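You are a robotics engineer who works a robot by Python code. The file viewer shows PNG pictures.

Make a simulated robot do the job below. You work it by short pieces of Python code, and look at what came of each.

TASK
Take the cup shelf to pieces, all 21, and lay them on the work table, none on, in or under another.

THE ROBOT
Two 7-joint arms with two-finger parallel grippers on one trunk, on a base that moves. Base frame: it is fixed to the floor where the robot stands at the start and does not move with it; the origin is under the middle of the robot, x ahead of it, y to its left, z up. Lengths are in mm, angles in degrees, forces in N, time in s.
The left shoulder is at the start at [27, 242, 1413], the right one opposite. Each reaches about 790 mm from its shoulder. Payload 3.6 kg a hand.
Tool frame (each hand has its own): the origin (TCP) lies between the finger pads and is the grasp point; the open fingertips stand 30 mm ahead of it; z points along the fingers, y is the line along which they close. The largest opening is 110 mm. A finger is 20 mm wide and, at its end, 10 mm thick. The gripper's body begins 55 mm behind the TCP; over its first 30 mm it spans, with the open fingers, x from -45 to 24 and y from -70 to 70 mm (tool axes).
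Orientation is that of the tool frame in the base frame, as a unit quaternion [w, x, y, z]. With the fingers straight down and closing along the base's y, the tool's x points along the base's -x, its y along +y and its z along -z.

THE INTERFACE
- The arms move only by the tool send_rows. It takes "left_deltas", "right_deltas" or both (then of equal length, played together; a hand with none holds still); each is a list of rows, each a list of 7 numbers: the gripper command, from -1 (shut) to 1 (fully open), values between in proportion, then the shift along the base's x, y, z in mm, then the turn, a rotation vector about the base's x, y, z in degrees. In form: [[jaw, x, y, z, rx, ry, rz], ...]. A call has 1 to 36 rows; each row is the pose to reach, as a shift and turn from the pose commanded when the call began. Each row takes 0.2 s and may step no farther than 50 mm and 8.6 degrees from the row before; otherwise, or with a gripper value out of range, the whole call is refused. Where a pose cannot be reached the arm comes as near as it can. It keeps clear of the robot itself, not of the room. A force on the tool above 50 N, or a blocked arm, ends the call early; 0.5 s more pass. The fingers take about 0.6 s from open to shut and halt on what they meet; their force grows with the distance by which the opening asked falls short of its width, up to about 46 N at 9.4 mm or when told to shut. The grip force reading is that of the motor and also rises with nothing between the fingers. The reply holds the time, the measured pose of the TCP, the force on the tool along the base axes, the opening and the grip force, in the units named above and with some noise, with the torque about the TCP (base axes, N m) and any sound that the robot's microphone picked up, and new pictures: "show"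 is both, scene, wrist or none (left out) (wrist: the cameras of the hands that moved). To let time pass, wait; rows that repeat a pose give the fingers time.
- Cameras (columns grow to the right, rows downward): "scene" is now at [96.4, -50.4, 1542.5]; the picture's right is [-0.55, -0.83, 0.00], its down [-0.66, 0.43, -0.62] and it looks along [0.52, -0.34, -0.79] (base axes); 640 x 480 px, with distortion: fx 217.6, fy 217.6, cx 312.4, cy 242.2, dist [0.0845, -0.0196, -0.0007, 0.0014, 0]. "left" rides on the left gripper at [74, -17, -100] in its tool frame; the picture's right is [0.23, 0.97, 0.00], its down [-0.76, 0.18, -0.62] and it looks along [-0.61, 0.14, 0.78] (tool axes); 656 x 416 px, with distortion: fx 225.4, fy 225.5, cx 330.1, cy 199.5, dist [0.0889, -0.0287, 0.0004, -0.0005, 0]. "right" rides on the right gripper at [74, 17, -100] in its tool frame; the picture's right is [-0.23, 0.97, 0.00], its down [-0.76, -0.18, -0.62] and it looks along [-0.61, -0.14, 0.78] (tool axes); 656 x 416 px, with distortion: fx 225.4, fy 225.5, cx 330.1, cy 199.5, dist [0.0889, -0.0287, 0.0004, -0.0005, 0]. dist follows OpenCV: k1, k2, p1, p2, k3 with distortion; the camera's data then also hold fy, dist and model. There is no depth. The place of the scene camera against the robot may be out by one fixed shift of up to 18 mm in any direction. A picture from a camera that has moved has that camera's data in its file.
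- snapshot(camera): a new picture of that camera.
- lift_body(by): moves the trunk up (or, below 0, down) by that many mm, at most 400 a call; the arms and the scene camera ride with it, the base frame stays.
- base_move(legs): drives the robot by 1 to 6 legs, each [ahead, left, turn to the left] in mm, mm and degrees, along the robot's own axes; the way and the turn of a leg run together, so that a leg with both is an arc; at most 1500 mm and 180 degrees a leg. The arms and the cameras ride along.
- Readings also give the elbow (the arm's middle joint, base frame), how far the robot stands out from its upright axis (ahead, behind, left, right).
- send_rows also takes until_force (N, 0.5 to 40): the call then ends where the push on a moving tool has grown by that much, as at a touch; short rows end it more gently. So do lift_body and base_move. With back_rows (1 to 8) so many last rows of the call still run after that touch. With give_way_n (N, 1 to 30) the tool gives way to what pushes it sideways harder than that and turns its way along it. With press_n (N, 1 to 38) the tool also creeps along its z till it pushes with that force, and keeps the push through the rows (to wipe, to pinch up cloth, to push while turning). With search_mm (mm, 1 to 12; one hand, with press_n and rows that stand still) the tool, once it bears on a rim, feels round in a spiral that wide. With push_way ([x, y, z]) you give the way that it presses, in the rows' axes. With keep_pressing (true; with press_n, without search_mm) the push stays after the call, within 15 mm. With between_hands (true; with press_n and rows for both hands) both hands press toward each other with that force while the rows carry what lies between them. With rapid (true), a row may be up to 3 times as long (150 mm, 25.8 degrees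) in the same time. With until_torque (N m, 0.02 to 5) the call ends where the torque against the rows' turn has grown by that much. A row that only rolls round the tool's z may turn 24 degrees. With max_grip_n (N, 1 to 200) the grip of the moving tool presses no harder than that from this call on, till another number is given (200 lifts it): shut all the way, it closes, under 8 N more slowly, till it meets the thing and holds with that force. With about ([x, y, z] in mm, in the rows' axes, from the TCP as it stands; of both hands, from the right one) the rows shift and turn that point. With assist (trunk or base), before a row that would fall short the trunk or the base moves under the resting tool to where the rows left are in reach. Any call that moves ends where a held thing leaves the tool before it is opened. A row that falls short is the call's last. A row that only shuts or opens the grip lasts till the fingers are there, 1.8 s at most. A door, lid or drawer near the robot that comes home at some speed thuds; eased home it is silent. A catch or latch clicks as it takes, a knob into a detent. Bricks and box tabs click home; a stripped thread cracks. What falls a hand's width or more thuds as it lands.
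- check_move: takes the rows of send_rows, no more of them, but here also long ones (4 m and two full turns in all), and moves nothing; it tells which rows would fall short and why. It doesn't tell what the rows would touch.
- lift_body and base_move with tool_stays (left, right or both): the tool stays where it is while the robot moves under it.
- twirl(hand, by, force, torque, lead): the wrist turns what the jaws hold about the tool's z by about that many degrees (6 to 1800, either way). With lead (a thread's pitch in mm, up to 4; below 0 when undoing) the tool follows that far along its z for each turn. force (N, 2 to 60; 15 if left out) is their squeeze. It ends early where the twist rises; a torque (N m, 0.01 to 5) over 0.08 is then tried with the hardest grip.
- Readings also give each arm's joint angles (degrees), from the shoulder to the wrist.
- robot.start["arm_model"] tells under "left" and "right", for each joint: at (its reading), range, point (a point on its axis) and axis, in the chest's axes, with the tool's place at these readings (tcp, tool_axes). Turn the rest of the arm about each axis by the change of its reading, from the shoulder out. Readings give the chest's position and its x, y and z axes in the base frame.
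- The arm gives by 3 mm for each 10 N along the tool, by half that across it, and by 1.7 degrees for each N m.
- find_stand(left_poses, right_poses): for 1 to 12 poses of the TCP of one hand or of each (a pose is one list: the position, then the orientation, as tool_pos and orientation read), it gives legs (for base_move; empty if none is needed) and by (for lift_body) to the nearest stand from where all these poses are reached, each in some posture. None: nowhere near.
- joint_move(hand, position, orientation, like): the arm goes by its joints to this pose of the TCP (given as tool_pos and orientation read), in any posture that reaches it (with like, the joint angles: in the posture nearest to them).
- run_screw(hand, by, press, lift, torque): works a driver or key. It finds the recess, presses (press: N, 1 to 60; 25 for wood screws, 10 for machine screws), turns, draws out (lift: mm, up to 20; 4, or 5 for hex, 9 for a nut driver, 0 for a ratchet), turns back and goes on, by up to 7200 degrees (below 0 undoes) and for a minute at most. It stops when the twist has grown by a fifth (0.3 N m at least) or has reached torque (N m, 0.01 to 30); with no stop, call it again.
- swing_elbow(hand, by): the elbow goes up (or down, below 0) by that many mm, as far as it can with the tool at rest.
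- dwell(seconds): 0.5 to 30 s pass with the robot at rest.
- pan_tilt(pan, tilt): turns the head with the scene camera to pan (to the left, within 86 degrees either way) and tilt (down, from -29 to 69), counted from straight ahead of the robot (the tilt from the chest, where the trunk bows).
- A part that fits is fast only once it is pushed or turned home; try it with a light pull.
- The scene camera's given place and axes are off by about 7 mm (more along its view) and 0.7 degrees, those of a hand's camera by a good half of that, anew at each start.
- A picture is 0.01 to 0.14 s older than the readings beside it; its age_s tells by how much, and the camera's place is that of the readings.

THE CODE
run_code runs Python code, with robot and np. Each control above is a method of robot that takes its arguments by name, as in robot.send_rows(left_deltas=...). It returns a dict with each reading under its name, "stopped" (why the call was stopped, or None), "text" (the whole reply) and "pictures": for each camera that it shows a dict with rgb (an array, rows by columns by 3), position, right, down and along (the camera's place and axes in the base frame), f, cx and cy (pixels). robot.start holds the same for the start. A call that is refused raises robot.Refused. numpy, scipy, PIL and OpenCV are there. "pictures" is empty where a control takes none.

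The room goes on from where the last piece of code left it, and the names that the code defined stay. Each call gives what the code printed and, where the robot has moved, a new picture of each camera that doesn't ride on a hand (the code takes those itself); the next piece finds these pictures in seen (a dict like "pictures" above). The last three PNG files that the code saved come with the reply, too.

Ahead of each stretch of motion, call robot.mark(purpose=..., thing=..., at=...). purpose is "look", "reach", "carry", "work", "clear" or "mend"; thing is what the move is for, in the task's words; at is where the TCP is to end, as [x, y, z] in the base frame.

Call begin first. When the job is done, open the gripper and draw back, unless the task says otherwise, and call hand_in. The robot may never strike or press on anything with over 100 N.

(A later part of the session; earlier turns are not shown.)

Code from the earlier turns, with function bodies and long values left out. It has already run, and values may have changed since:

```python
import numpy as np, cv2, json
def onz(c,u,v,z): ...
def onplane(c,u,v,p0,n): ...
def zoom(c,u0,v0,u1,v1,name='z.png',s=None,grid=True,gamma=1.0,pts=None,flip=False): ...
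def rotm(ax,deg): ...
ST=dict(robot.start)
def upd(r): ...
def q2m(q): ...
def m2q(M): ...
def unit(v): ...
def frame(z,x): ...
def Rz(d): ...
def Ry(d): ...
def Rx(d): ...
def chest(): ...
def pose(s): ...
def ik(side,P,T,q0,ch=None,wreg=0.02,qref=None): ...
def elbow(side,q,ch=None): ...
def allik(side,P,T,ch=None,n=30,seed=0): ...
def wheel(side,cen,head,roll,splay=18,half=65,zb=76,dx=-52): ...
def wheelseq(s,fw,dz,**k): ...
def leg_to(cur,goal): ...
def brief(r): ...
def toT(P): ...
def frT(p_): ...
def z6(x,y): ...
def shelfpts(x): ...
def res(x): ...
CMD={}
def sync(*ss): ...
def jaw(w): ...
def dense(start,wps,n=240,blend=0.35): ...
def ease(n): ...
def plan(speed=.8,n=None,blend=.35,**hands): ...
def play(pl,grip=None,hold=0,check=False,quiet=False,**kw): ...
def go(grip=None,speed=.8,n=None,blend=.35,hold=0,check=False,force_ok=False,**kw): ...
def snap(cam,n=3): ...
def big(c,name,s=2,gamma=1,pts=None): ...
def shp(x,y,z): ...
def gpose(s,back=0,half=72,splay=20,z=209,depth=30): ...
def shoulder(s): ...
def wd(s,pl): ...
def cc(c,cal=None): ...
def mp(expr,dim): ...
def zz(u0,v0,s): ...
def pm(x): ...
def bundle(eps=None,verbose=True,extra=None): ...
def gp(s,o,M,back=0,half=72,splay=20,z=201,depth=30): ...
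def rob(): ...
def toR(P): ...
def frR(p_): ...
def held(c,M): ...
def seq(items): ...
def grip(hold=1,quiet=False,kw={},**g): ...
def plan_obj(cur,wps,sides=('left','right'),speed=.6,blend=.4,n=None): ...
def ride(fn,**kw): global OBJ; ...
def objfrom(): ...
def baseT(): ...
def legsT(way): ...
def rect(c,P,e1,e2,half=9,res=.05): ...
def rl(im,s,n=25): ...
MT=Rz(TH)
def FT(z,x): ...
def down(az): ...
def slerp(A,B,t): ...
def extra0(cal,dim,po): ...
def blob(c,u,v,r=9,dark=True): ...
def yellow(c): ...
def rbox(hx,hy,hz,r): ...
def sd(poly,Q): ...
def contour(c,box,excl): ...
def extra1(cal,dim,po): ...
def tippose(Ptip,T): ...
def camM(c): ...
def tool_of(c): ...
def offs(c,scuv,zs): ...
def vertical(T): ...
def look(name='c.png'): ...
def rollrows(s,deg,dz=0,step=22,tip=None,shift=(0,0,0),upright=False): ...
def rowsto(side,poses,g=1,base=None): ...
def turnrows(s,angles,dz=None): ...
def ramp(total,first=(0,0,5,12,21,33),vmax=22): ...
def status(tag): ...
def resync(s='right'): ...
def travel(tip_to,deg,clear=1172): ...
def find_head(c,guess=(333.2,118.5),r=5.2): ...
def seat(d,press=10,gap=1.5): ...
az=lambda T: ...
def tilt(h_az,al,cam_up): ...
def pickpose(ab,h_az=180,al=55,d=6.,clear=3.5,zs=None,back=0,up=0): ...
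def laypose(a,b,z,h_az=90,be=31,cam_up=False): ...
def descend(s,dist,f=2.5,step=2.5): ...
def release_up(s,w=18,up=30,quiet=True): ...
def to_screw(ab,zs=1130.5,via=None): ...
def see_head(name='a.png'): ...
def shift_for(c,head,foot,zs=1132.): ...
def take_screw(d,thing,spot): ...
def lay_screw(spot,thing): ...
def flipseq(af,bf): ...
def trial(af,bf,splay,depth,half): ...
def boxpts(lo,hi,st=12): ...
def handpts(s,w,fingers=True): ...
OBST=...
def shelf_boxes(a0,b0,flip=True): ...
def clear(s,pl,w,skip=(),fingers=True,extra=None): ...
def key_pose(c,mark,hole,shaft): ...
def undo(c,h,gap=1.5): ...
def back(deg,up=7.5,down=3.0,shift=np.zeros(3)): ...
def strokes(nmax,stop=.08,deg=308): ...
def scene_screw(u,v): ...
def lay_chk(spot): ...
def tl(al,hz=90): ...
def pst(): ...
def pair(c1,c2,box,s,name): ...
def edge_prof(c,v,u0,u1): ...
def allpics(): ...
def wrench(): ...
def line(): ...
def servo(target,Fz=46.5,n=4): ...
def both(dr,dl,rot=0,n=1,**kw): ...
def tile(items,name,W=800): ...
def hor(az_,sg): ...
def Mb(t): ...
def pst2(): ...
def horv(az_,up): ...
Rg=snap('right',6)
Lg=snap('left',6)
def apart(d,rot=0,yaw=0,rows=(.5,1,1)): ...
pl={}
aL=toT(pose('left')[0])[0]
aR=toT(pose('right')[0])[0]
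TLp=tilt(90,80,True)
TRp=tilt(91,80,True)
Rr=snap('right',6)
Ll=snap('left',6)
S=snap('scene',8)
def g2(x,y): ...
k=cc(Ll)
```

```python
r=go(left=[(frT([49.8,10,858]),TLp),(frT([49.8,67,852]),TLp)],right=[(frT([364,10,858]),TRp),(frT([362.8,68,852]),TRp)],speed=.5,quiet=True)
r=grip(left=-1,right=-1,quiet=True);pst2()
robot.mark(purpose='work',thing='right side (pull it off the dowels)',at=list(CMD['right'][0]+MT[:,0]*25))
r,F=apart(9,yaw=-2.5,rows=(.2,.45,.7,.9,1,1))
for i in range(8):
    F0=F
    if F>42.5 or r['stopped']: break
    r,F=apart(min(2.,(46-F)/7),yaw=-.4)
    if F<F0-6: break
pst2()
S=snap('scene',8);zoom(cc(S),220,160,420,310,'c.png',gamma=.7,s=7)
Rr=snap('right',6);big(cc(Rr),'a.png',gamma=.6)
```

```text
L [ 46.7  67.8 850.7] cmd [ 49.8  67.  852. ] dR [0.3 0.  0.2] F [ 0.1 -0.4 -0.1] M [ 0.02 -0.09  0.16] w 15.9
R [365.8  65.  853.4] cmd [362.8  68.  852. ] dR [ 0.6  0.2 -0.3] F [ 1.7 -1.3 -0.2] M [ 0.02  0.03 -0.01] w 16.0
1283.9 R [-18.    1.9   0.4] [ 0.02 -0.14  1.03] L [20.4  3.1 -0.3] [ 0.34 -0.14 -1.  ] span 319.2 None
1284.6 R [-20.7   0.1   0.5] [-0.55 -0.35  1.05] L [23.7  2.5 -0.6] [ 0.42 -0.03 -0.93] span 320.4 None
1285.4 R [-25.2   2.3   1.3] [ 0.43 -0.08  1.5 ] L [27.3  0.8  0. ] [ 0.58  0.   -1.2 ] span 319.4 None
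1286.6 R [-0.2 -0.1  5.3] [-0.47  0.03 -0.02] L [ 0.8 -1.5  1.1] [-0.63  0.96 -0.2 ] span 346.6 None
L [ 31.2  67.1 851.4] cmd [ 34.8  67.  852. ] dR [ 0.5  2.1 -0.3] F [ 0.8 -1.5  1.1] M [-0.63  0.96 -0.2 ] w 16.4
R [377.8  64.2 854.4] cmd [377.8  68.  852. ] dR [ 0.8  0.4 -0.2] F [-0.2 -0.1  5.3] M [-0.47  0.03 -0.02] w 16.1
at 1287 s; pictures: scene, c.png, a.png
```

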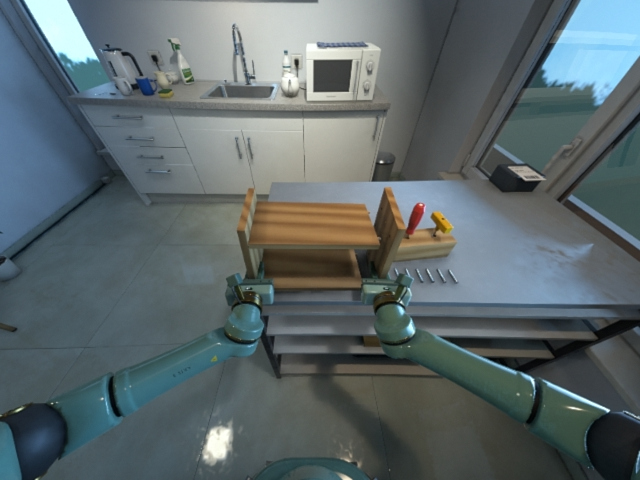

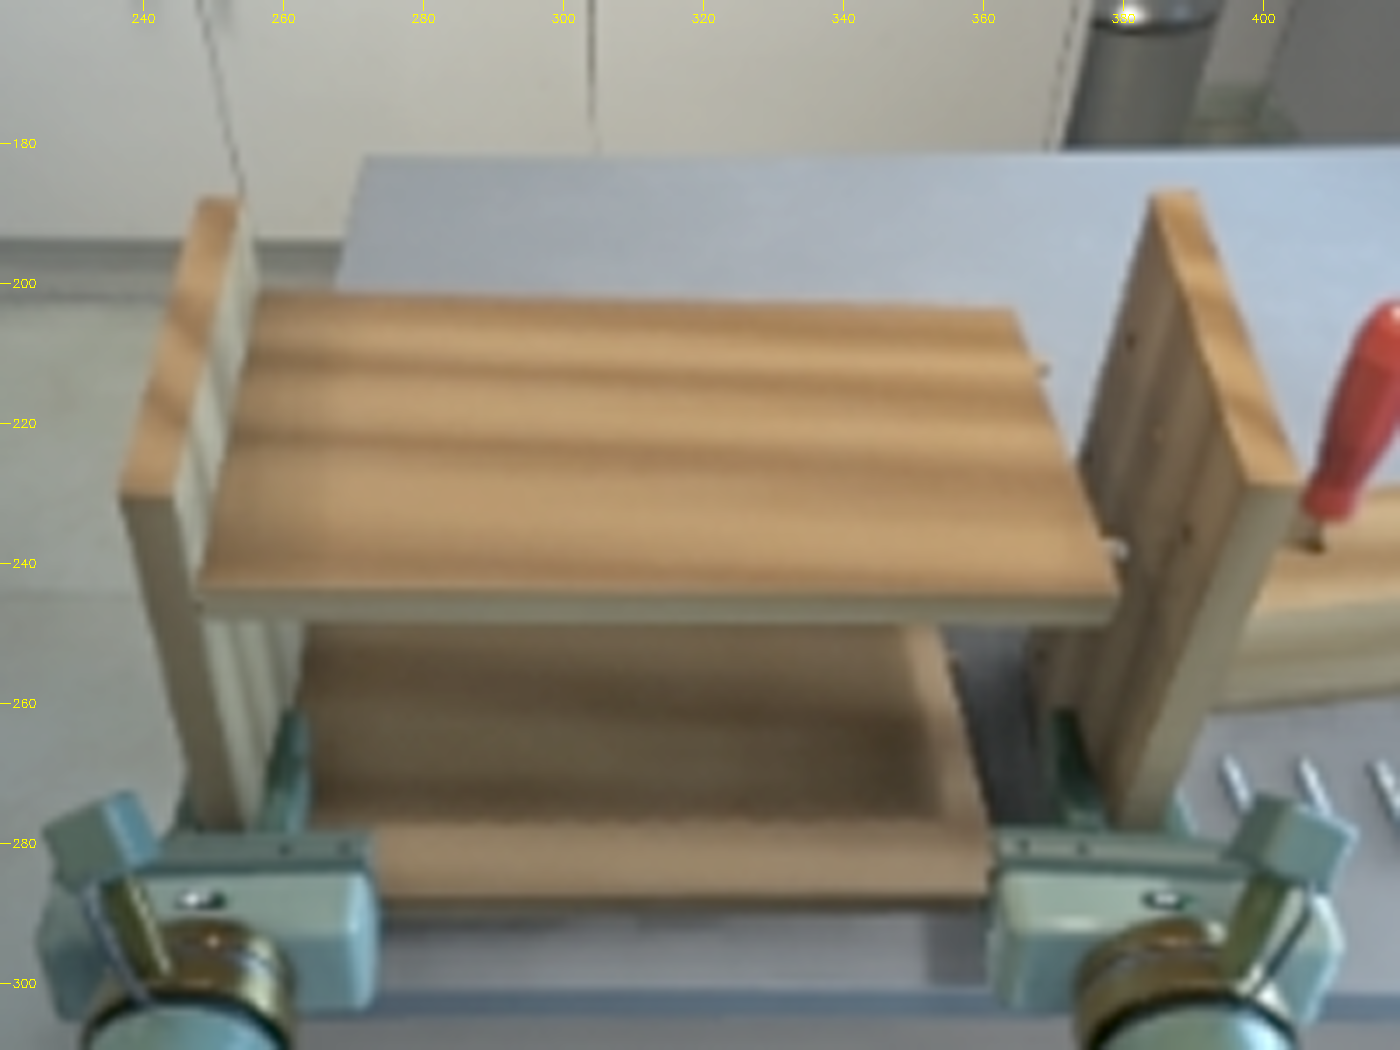

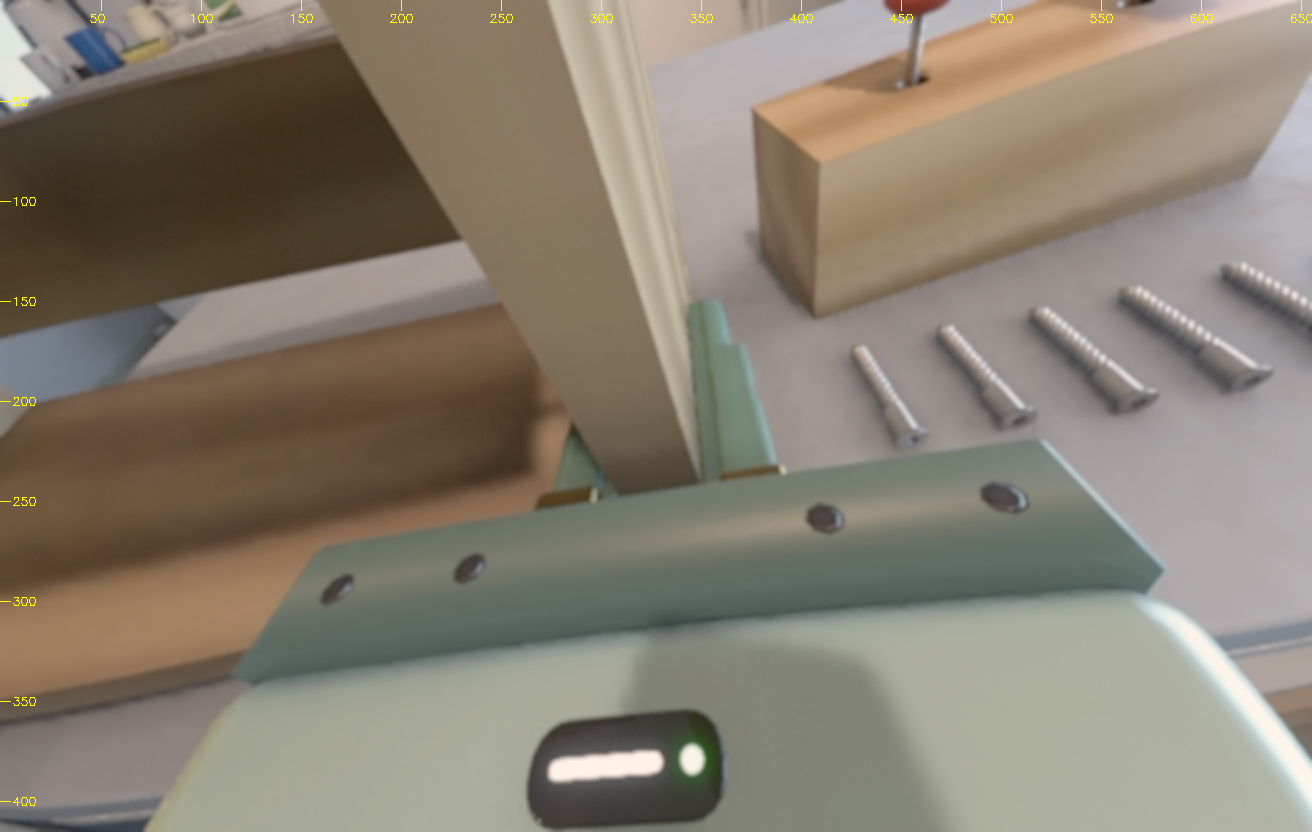

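```python
Ll=snap('left',6);big(cc(Ll),'b.png',gamma=.6)
S=snap('scene',12);zoom(cc(S),345,180,415,300,'a.png',gamma=.6,s=10)
k=cc(S);f=zz(220,160,7)
for nm,(x,y),b_ in [('B1 FL top',(200,590),22),('B1 FR top',(1120,593),22),('SL top FL',(120,497),22),('SL top FR',(173,497),22),('B2 FR top',(1000,893),22),('B1 BL',(256,291),180),('B1 BR',(1014,310),180)]:
    print(nm,toT(onplane(k,*f(x,y),frT([0,b_-3,0]),MT[:,1])))
for s in('left','right'):
    T=MT.T@pose(s)[1];print(s,'y axis',T[:,1],'z axis',T[:,2],ST[s+" joints allow a turn about the tool's z of"])
```

```text
B1 FL top [  42.85   19.   1005.67]
B1 FR top [ 334.39   19.   1006.1 ]
SL top FL [  27.58   19.   1045.49]
SL top FR [  43.15   19.   1045.65]
B2 FR top [325.36  19.   833.87]
B1 BL [  32.76  177.   1008.36]
B1 BR [ 327.71  177.   1001.14]
left y axis [ 1.    0.06 -0.04] z axis [-0.06  0.98 -0.16] [170.0, -200.0]
right y axis [ 1.   -0.05 -0.01] z axis [ 0.05  0.99 -0.16] [210.0, -170.0]
at 1287 s; pictures: b.png, a.png
```

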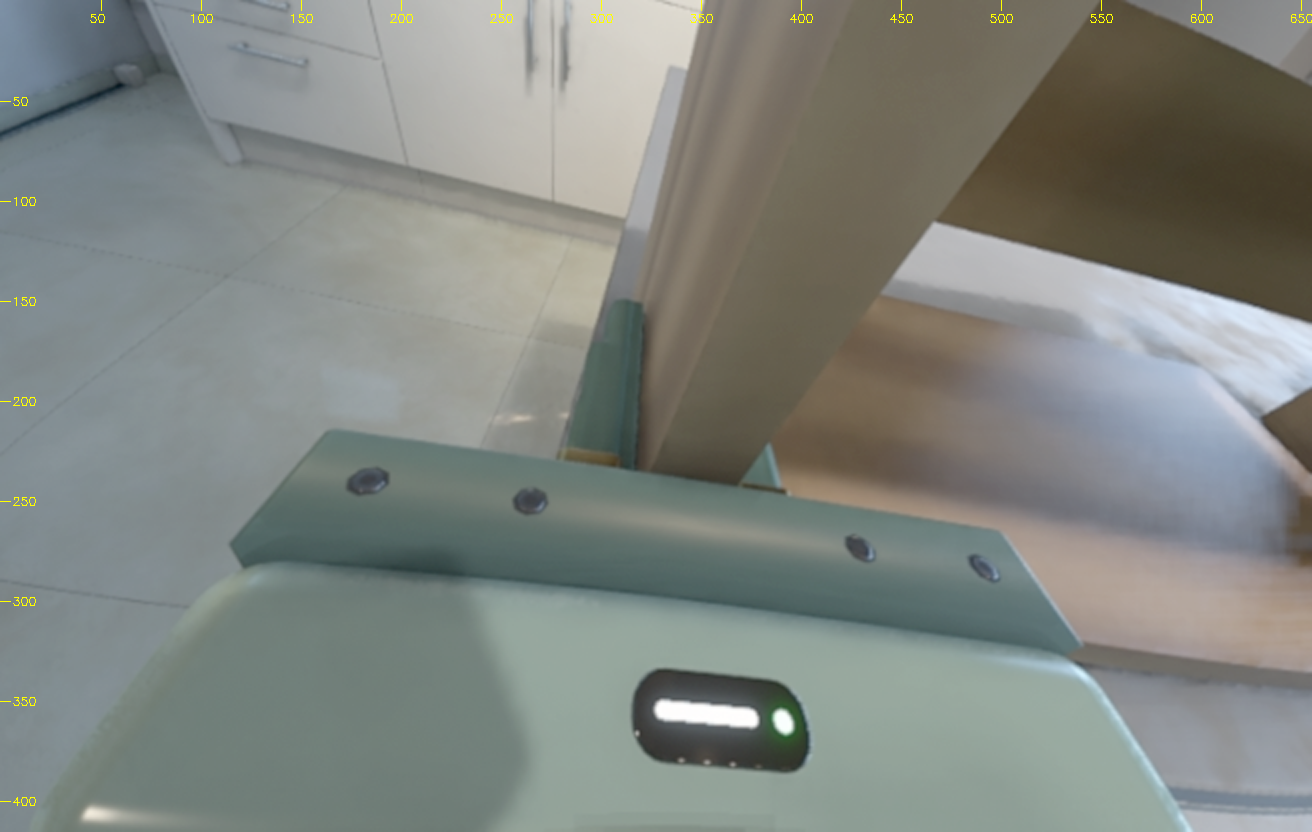

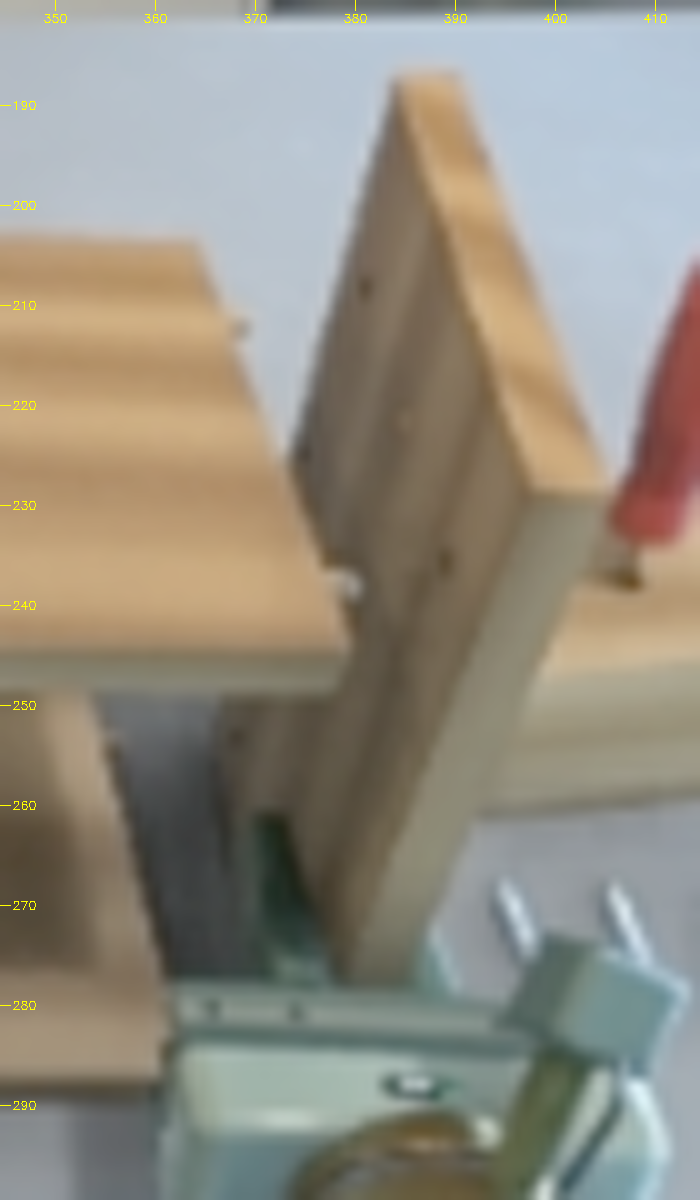

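```python
robot.mark(purpose='reach',thing='freed side (shallower grip for laying it down)',at=list(frT([376.6,41,866])))
P,T=CMD['right'];L,TL=CMD['left'];Lm,TLm=pose('left')
TRs=Rz(-2.8)@rotm(MT[:,1],.5)@horv(90,True);Ps=frT([376.8,42,866])
TLn=rotm(MT[:,1],.8)@TLm
pl={'right':[(P+[0,0,1],T),(P+[0,0,1.5],T),(P+(Ps-P)*.35,slerp(T,TRs,.35)),(P+(Ps-P)*.8,slerp(T,TRs,.8)),(Ps,TRs),(Ps,TRs)],
    'left':[(L+(Lm-L)*t,slerp(TL,TLn,t)) for t in(.3,.7,1,1,1,1)]}
r=grip(right=jaw(23),quiet=True)
r=play({s:v[1:] for s,v in pl.items()},quiet=True)
r=grip(right=-1,left=jaw(30),quiet=True);pst2()
Rr=snap('right',4);big(cc(Rr),'a.png',gamma=.6)
S=snap('scene',8);zoom(cc(S),220,160,420,310,'c.png',gamma=.7,s=7)
```

```text
L [ 30.6  67.1 850.6] cmd [ 31.2  67.1 851.4] dR [ 0.2  0.9 -0.4] F [-1.1 -0.7 -1.1] M [-0.02  0.04  0.03] w 29.8
R [377.8  38.6 865.8] cmd [376.8  42.  866. ] dR [0.5 0.1 0.3] F [ 1.1 -0.4  1.5] M [ 0.03 -0.07  0.06] w 15.8
at 1291 s; pictures: scene, a.png, c.png
```

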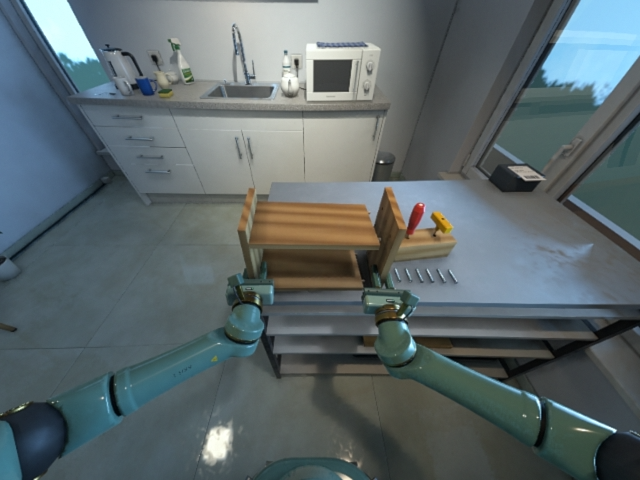

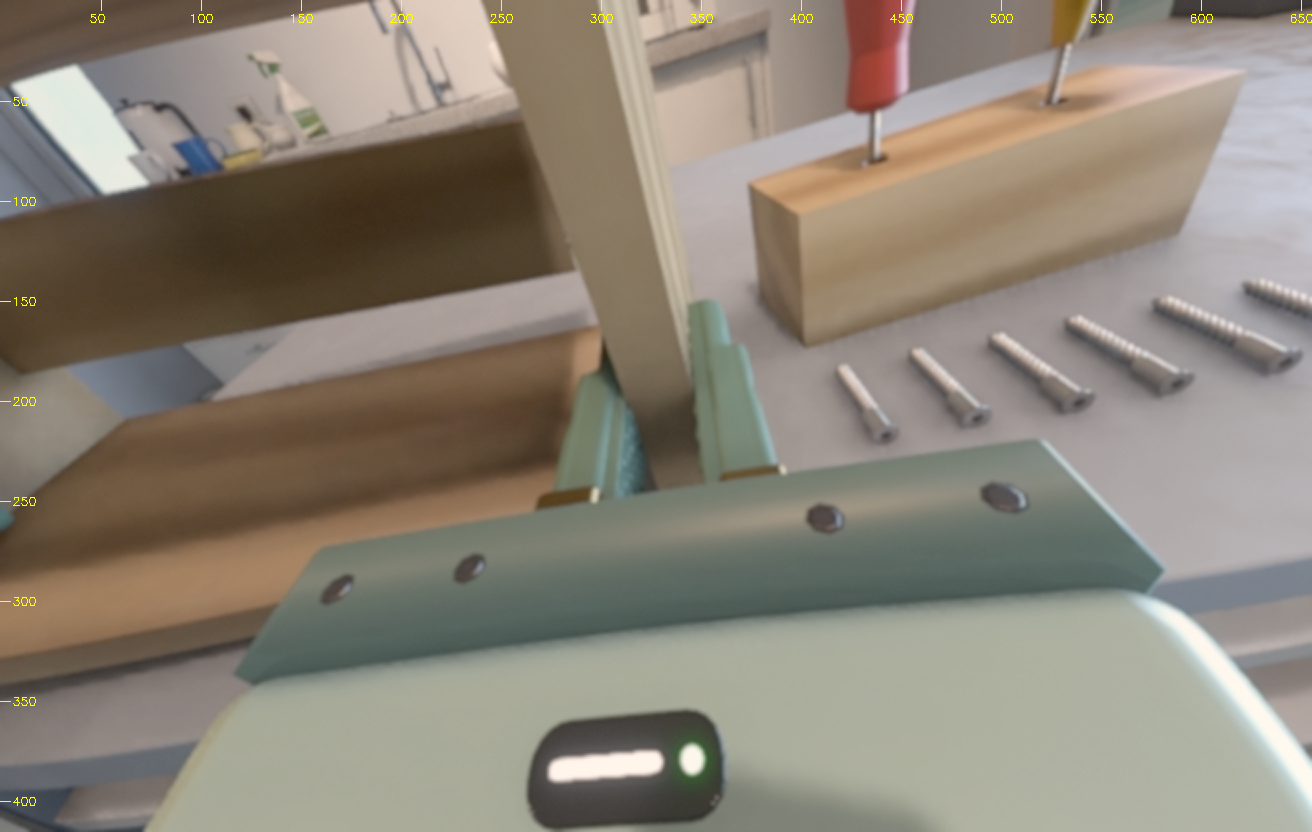

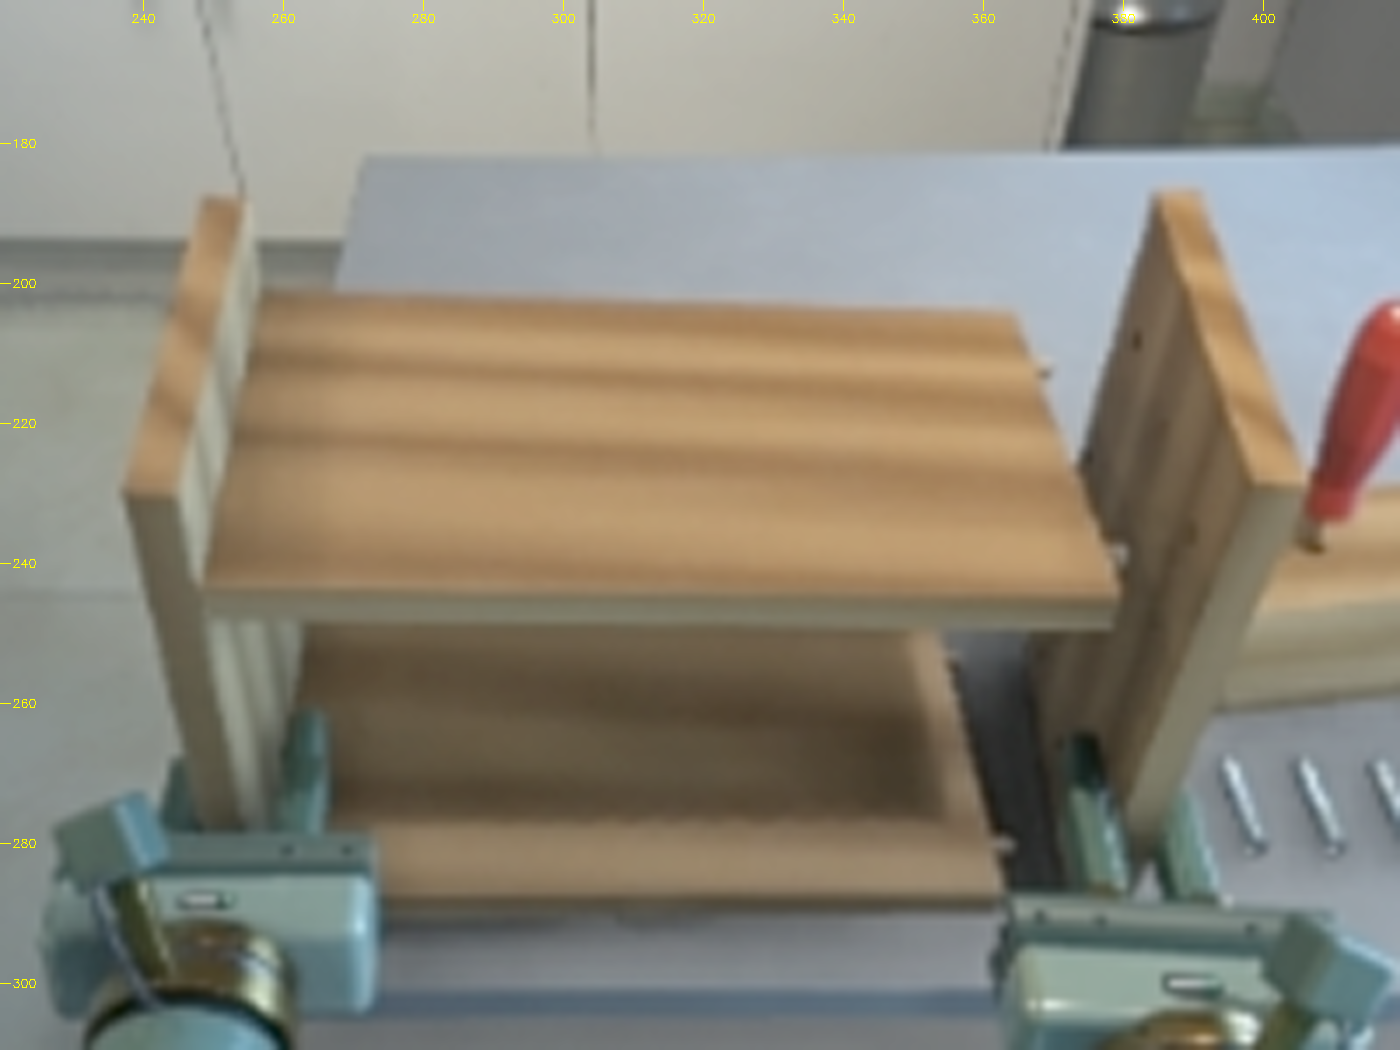

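```python
SRpts=boxpts([-65,-8,-19],[186,8,141],14)
P,T=CMD['right'];Tf=hor(90,1)
wr=[(frT([378,22,884]),T),(frT([398,-46,900]),slerp(T,Tf,.12)),(frT([560,-62,905]),slerp(T,Tf,.6)),(frT([733,-46,858]),Tf),(frT([733,-42,826]),Tf)]
L,TL=CMD['left'];TLt=Rz(3.4)@rotm(MT[:,1],3)@horv(90,True)
wl=[(frT([36,-12,853]),TL),(frT([39,-32,900]),slerp(TL,TLt,.3)),(frT([45.5,-30,1034]),TLt)]
for n_ in('sideL','sideR','board1','board2','rail'): OBST.pop(n_,None)
OBST.update({'board1':([45,22,980],[355,200,1014]),'board2':([40,22,801],[345,200,835])})
pl=plan(left=wl,right=wr,speed=.7);t=play(pl,check=True);print(len(pl['right']),t,clear('right',pl['right'],16,extra=SRpts),clear('left',pl['left'][6:],30,skip=('board2',)))
assert 'short' not in t
robot.mark(purpose='carry',thing='right side of the cup shelf',at=list(frT([733,-36,809])))
r=play(pl,grip={'left':jaw(34)},hold=1);pst2()
Rr=snap('right',4);big(cc(Rr),'a.png',gamma=.7,pts=[frT([a_,0,z_]) for a_ in(500,600,650,700,750) for z_ in(801,)])
Ll=snap('left',4);big(cc(Ll),'b.png',gamma=.7)
```

```text
22 every row is in reach {'table': (2, 0), 'board1': (14, 0), 'board2': (23, 0), 'block': (26, 3), 'screws': (27, 7)} {'board1': (21, 13), 'table': (37, 0)}
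t=1296.7 stopped=None
L p=[388.9, -762.1, 1033.5] F=[-0.3, -0.4, -0.2] M=[0.01, -0.01, 0.01] w=32.8 g=0.0 q=[26, 35, -60, 133, -23, -92, -84]
R p=[1053.1, -959.2, 828.3] F=[-0.3, 0.5, -4.1] M=[-0.21, 0.33, -0.03] w=15.8 g=46.0 q=[5, 63, -46, 70, -92, -60, 107]
left joints allow a turn about the tool's z of: [190.0, -180.0]
right joints allow a turn about the tool's z of: [60.0, -280.0]
stops so far: 3, the hardest at 53 N
L [  41.4  -30.2 1033.5] cmd [  45.5  -30.  1034. ] dR [0.3 0.3 0.3] F [-0.2 -0.5 -0.2] M [ 0.01 -0.01  0.01] w 32.8
R [734.1 -43.8 828.3] cmd [733. -42. 826.] dR [ 0.   0.5 -0.5] F [-0.4  0.4 -4.1] M [-0.29  0.26 -0.03] w 15.8
at 1297 s; pictures: scene, a.png, b.png
```

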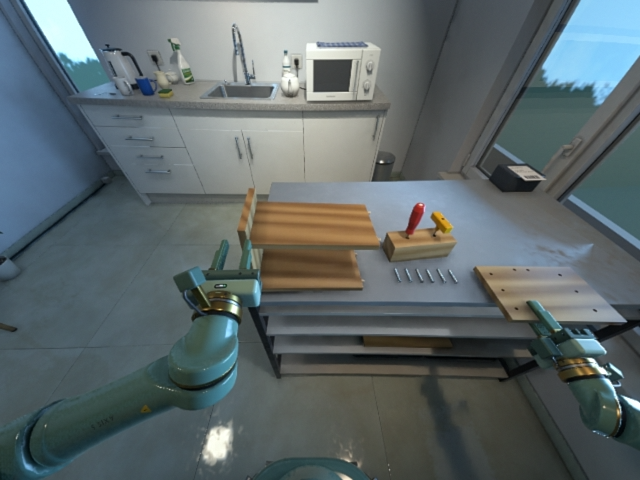

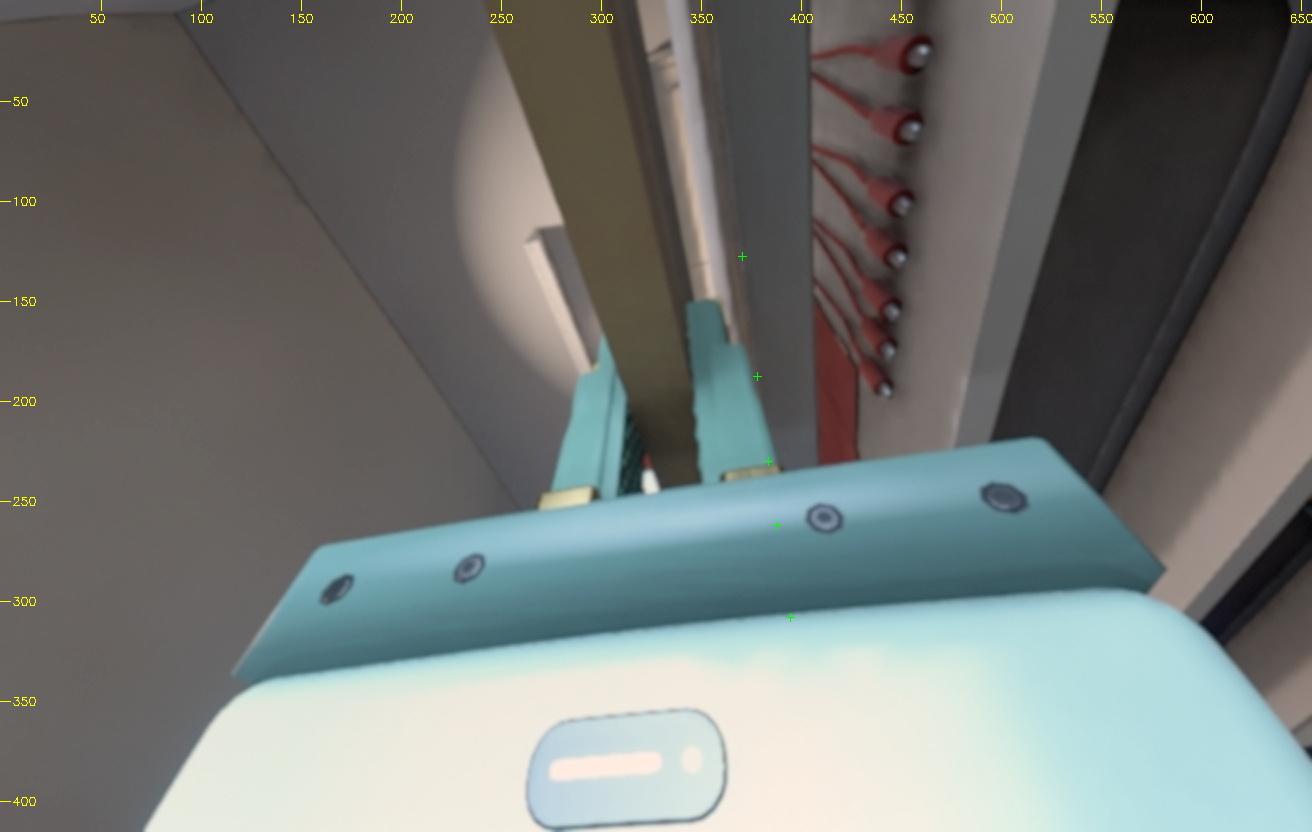

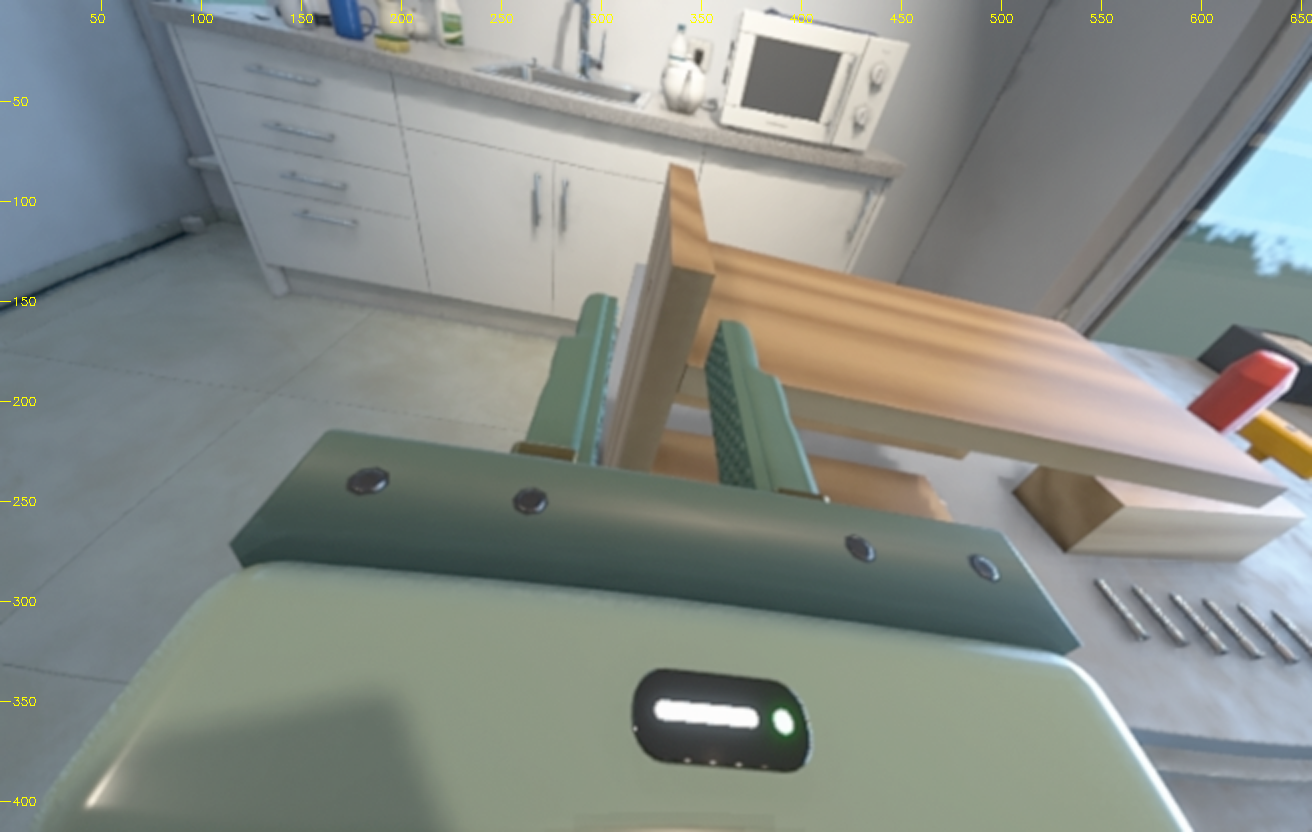

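```python
P,T=CMD['right'];T2=rotm(MT[:,1],-.5)@Rz(.4)@T
r=play({'right':[(frT([733,-38,821]),T2),(frT([733,-35.5,816]),T2)]},quiet=True)
r=descend('right',12,f=3.5,step=2);pst2()
P,T=pose('right');print((MT.T@T).round(3))
```

```text
t=1299.5 stopped=stopped in row 6 (right hand): the force on the tool changed by as much as was asked; the commanded pose now lies on the row's line, as far along as the tool got
L p=[389.3, -762.7, 1033.7] F=[-0.7, 0.1, -0.2] M=[0.01, 0.0, 0.03] w=32.8 g=0.0 q=[25, 35, -60, 133, -24, -92, -84]
R p=[1054.3, -954.8, 807.3] F=[0.1, -0.1, -1.7] M=[-0.05, 0.36, 0.06] w=15.8 g=46.2 q=[9, 59, -48, 62, -96, -61, 110]
right joints allow a turn about the tool's z of: [60.0, -280.0]
stops so far: 3, the hardest at 53 N
stopped in row 6 (right hand): the force on the tool changed by as much as was asked; the commanded pose now lies on the row's line, as far along as the tool got
L [  41.9  -30.7 1033.7] cmd [  45.5  -30.  1034. ] dR [0.4 0.2 0.2] F [-0.7 -0.1 -0.2] M [0.01 0.   0.03] w 32.8
R [734.1 -39.3 807.3] cmd [734.1 -39.3 807.3] dR [0. 0. 0.] F [ 0.1 -0.1 -1.7] M [-0.14  0.33  0.06] w 15.8
[[ 1.   -0.    0.01]
 [-0.01  0.    1.  ]
 [-0.   -1.    0.  ]]
at 1299 s; pictures: scene
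```

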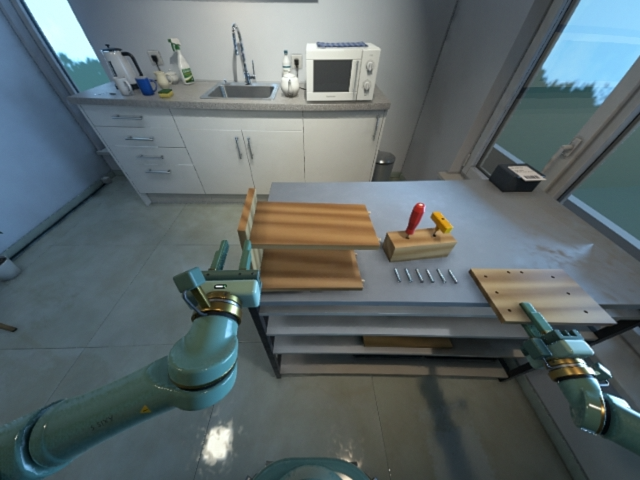

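```python
k=cc(Ll)
print('SL top front',[toT(onplane(k,*g2(*p_),frT([0,21,0]),MT[:,1])) for p_ in[(672,267),(714,274)]],'tool',toT(tool_of(Ll)[0]))
robot.mark(purpose='clear',thing='right side of the cup shelf',at=list(frT([734,-105,810])))
P,T=CMD['right']
r=play({'right':[(P+[0,0,z],T) for z in(.5,1,1.5)]},grip={'right':[jaw(19),jaw(26),jaw(36)]},quiet=True);print(ST['right_force'],ST['right_gripper_width'])
TB1=Rz(3.4)@rotm(MT[:,1],3)@hor(90,1)
wr=[(frT([734,-104,810]),T),(frT([660,-120,870]),T),(frT([380,-70,985]),slerp(T,TB1,.7)),(frT([203,-14,997]),TB1)]
wl=[(frT([46,10,1035]),TLt),(frT([43.5,56,1035]),TLt)]
pl=plan(left=wl,right=wr,speed=.8);t=play(pl,check=True);print(len(pl['right']),t,clear('right',pl['right'],40))
assert 'short' not in t
robot.mark(purpose='reach',thing='upper board (right hand), left side (left hand)',at=list(frT([200,49,997])))
r=play(pl,grip={'right':jaw(40)},hold=1,quiet=True);pst2()
Rr=snap('right',4);big(cc(Rr),'a.png',gamma=.7)
Ll=snap('left',4);big(cc(Ll),'b.png',gamma=.7)
```

```text
SL top front [array([  40.53,   21.  , 1051.68]), array([  55.65,   21.  , 1051.96])] tool [  42.23  -30.73 1033.93]
[0.3, 0.1, 0.6] 36.0
21 every row is in reach {'board1': (6, 20), 'table': (14, 0)}
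L [  41.3   55.7 1035.9] cmd [  43.5   56.  1035. ] dR [0.3 0.1 0.2] F [-1.2 -0.2 -0.6] M [-0.01  0.01  0.02] w 32.8
R [203.4 -13.1 996.2] cmd [203. -14. 997.] dR [-0.1 -0.4 -0. ] F [0.1 0.4 0.6] M [0.   0.   0.01] w 40.7
at 1307 s; pictures: scene, a.png, b.png
```

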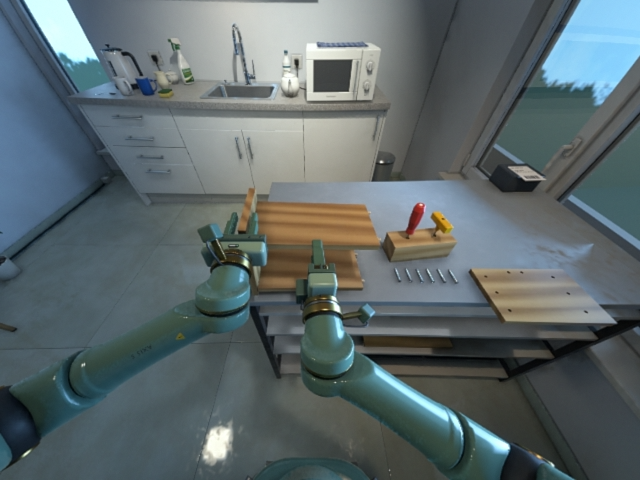

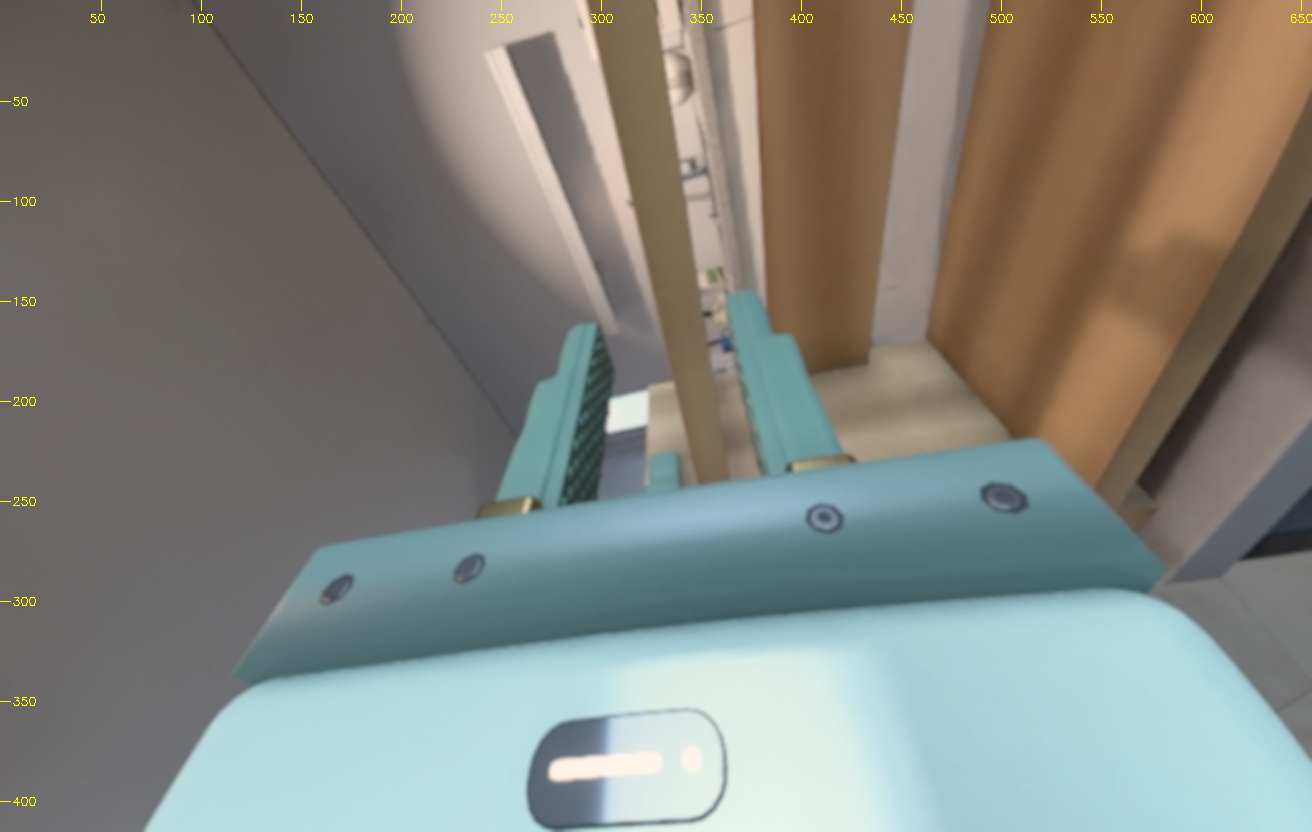

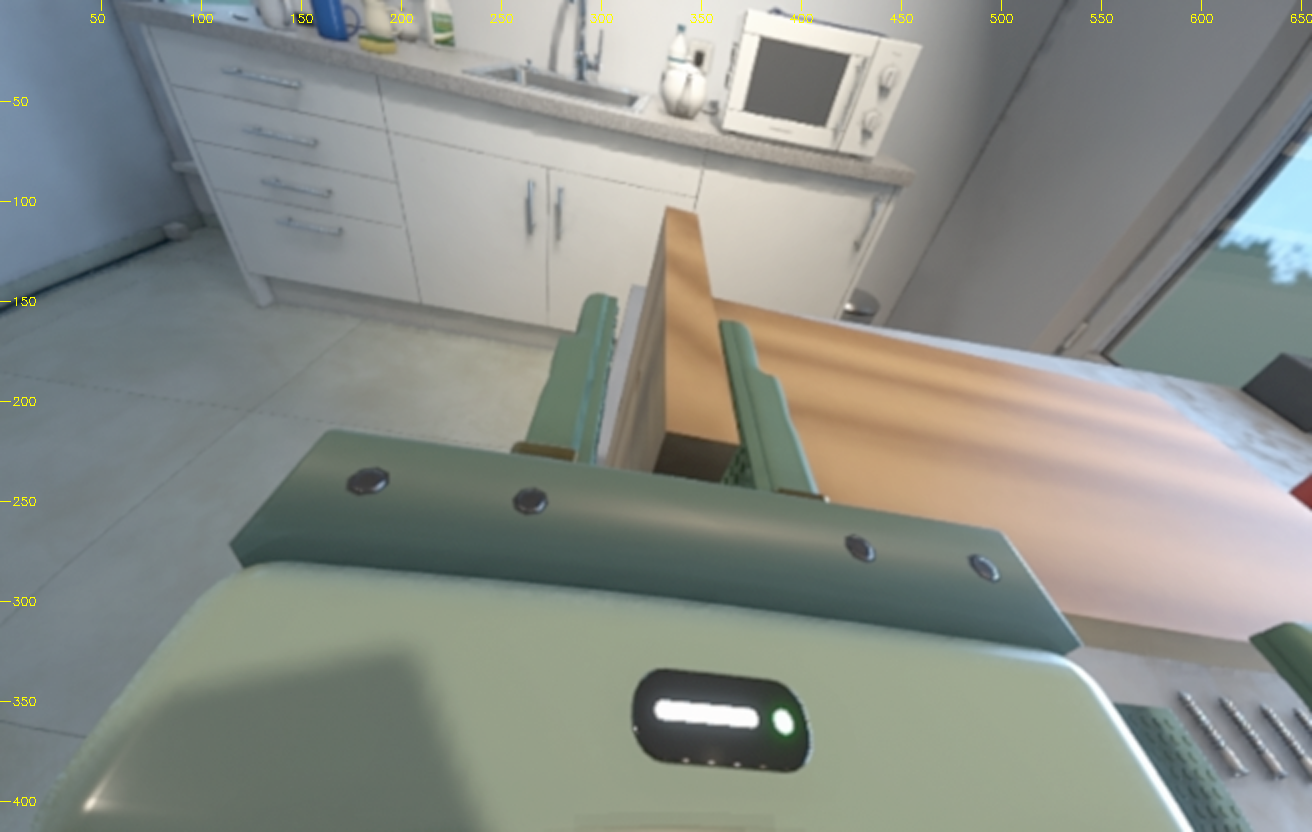

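```python
k=cc(Rr);nb=Rz(3.4)@MT[:,1];p0=frT([50,21.5,1000])
Q=[toT(onplane(k,*g2(*p_),p0,nb)) for p_ in[(598,2),(662,2),(641,240),(693,240),(690,450),(724,450)]];print(np.round(Q,1),toT(tool_of(Rr)[0]))
zc=np.interp(200,[(Q[4][0]+Q[5][0])/2,(Q[2][0]+Q[3][0])/2,(Q[0][0]+Q[1][0])/2],[(Q[4][2]+Q[5][2])/2,(Q[2][2]+Q[3][2])/2,(Q[0][2]+Q[1][2])/2]);print(zc)
assert abs(zc-997)<6
r=go(left=[(frT([48.2,57,1035]),TLt)],right=[(frT([199.5,50,zc+.5]),TB1)],speed=.5,grip={'right':jaw(30)},quiet=True)
r=grip(left=-1,right=-1,quiet=True);pst2()
Rg=snap('right',4);Lg=snap('left',4)
robot.mark(purpose='work',thing='upper board (pull it off the side)',at=list(frT([225,51,996])))
AX=TB1[:,0].copy()
def pullb(d,dz=0,db=0,roll=0,yaw=0,rows=(.5,1,1),dl=None):
    P,T=CMD['right'];L,TL=CMD['left'];dl=d if dl is None else dl
    r=play({'right':[(P+(AX*d+MT[:,1]*db+np.array([0,0,dz]))*t,Rz(yaw*t)@rotm(MT[:,1],roll*t)@T) for t in rows],'left':[(L-AX*dl*t,TL) for t in rows]},quiet=True)
    FR=np.array(ST['right_force'])@MT;FL=np.array(ST['left_force'])@MT;gap=toT(pose('right')[0])[0]-toT(pose('left')[0])[0]
    print(r['clock'],'R',FR.round(1),(np.array(ST['right_torque'])@MT).round(2),'L',FL.round(1),(np.array(ST['left_torque'])@MT).round(2),'span',round(gap,1),r['stopped'])
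    return r,max(np.linalg.norm(FR),np.linalg.norm(FL))
r,F=pullb(7,dz=1,rows=(.25,.55,.85,1,1))
for i in range(4):
    F0=F
    if F>33 or r['stopped']: break
    r,F=pullb(2)
    if F<F0-4: break
pst2()
S=snap('scene',8);zoom(cc(S),220,160,420,310,'c.png',gamma=.7,s=7)
Ll=snap('left',4);big(cc(Ll),'b.png',gamma=.7)
```

```text
[[ 283.1   35.3  992.3]
 [ 279.1   35.1  977.7]
 [ 228.    32.1  999.1]
 [ 223.4   31.8  983. ]
 [ 130.5   26.3 1005.9]
 [ 126.3   26.   991. ]] [201.31 -15.22 996.62]
992.9721203506346
L [  43.5   58.5 1035.5] cmd [  48.2   57.  1035. ] dR [ 0.3  0.5 -0.2] F [-2.1  0.4  2.1] M [ 0.02  0.21 -0.22] w 15.9
R [198.2  51.1 993.2] cmd [199.5  50.  993.5] dR [-0.1  0.5  0.1] F [-0.7  1.4 -0.1] M [0.04 0.36 0.03] w 16.0
1309.8 R [-20.5   1.6  -0.5] [ 0.06  0.16 -0.15] L [18.4  3.1  2.8] [0.13 0.27 0.07] span 154.7 None
1310.5 R [-27.5   0.9   0. ] [ 0.06  0.2  -0.03] L [25.4  3.   3.2] [ 0.04  0.33 -0.01] span 156.0 None
1311.3 R [-31.7   0.9   0.5] [ 0.23  0.1  -0.39] L [30.3  2.   2.4] [-0.6   0.37  0.44] span 156.0 None
1312.9 R [ 0.6 -0.2  0.5] [-0.29 -0.02  0.02] L [2.6 1.5 0.6] [ 0.38 -0.01 -0.1 ] span 180.5 None
L [  32.4   56.1 1035.1] cmd [  35.2   56.2 1035.7] dR [ 0.3  0.4 -0.3] F [2.6 1.5 0.6] M [ 0.38 -0.01 -0.1 ] w 15.9
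R [212.8  51.7 992.5] cmd [212.5  50.8 993.8] dR [-0.6 -0.2  0.1] F [ 0.6 -0.2  0.5] M [-0.29 -0.02  0.02] w 16.0
at 1313 s; pictures: scene, c.png, b.png
```

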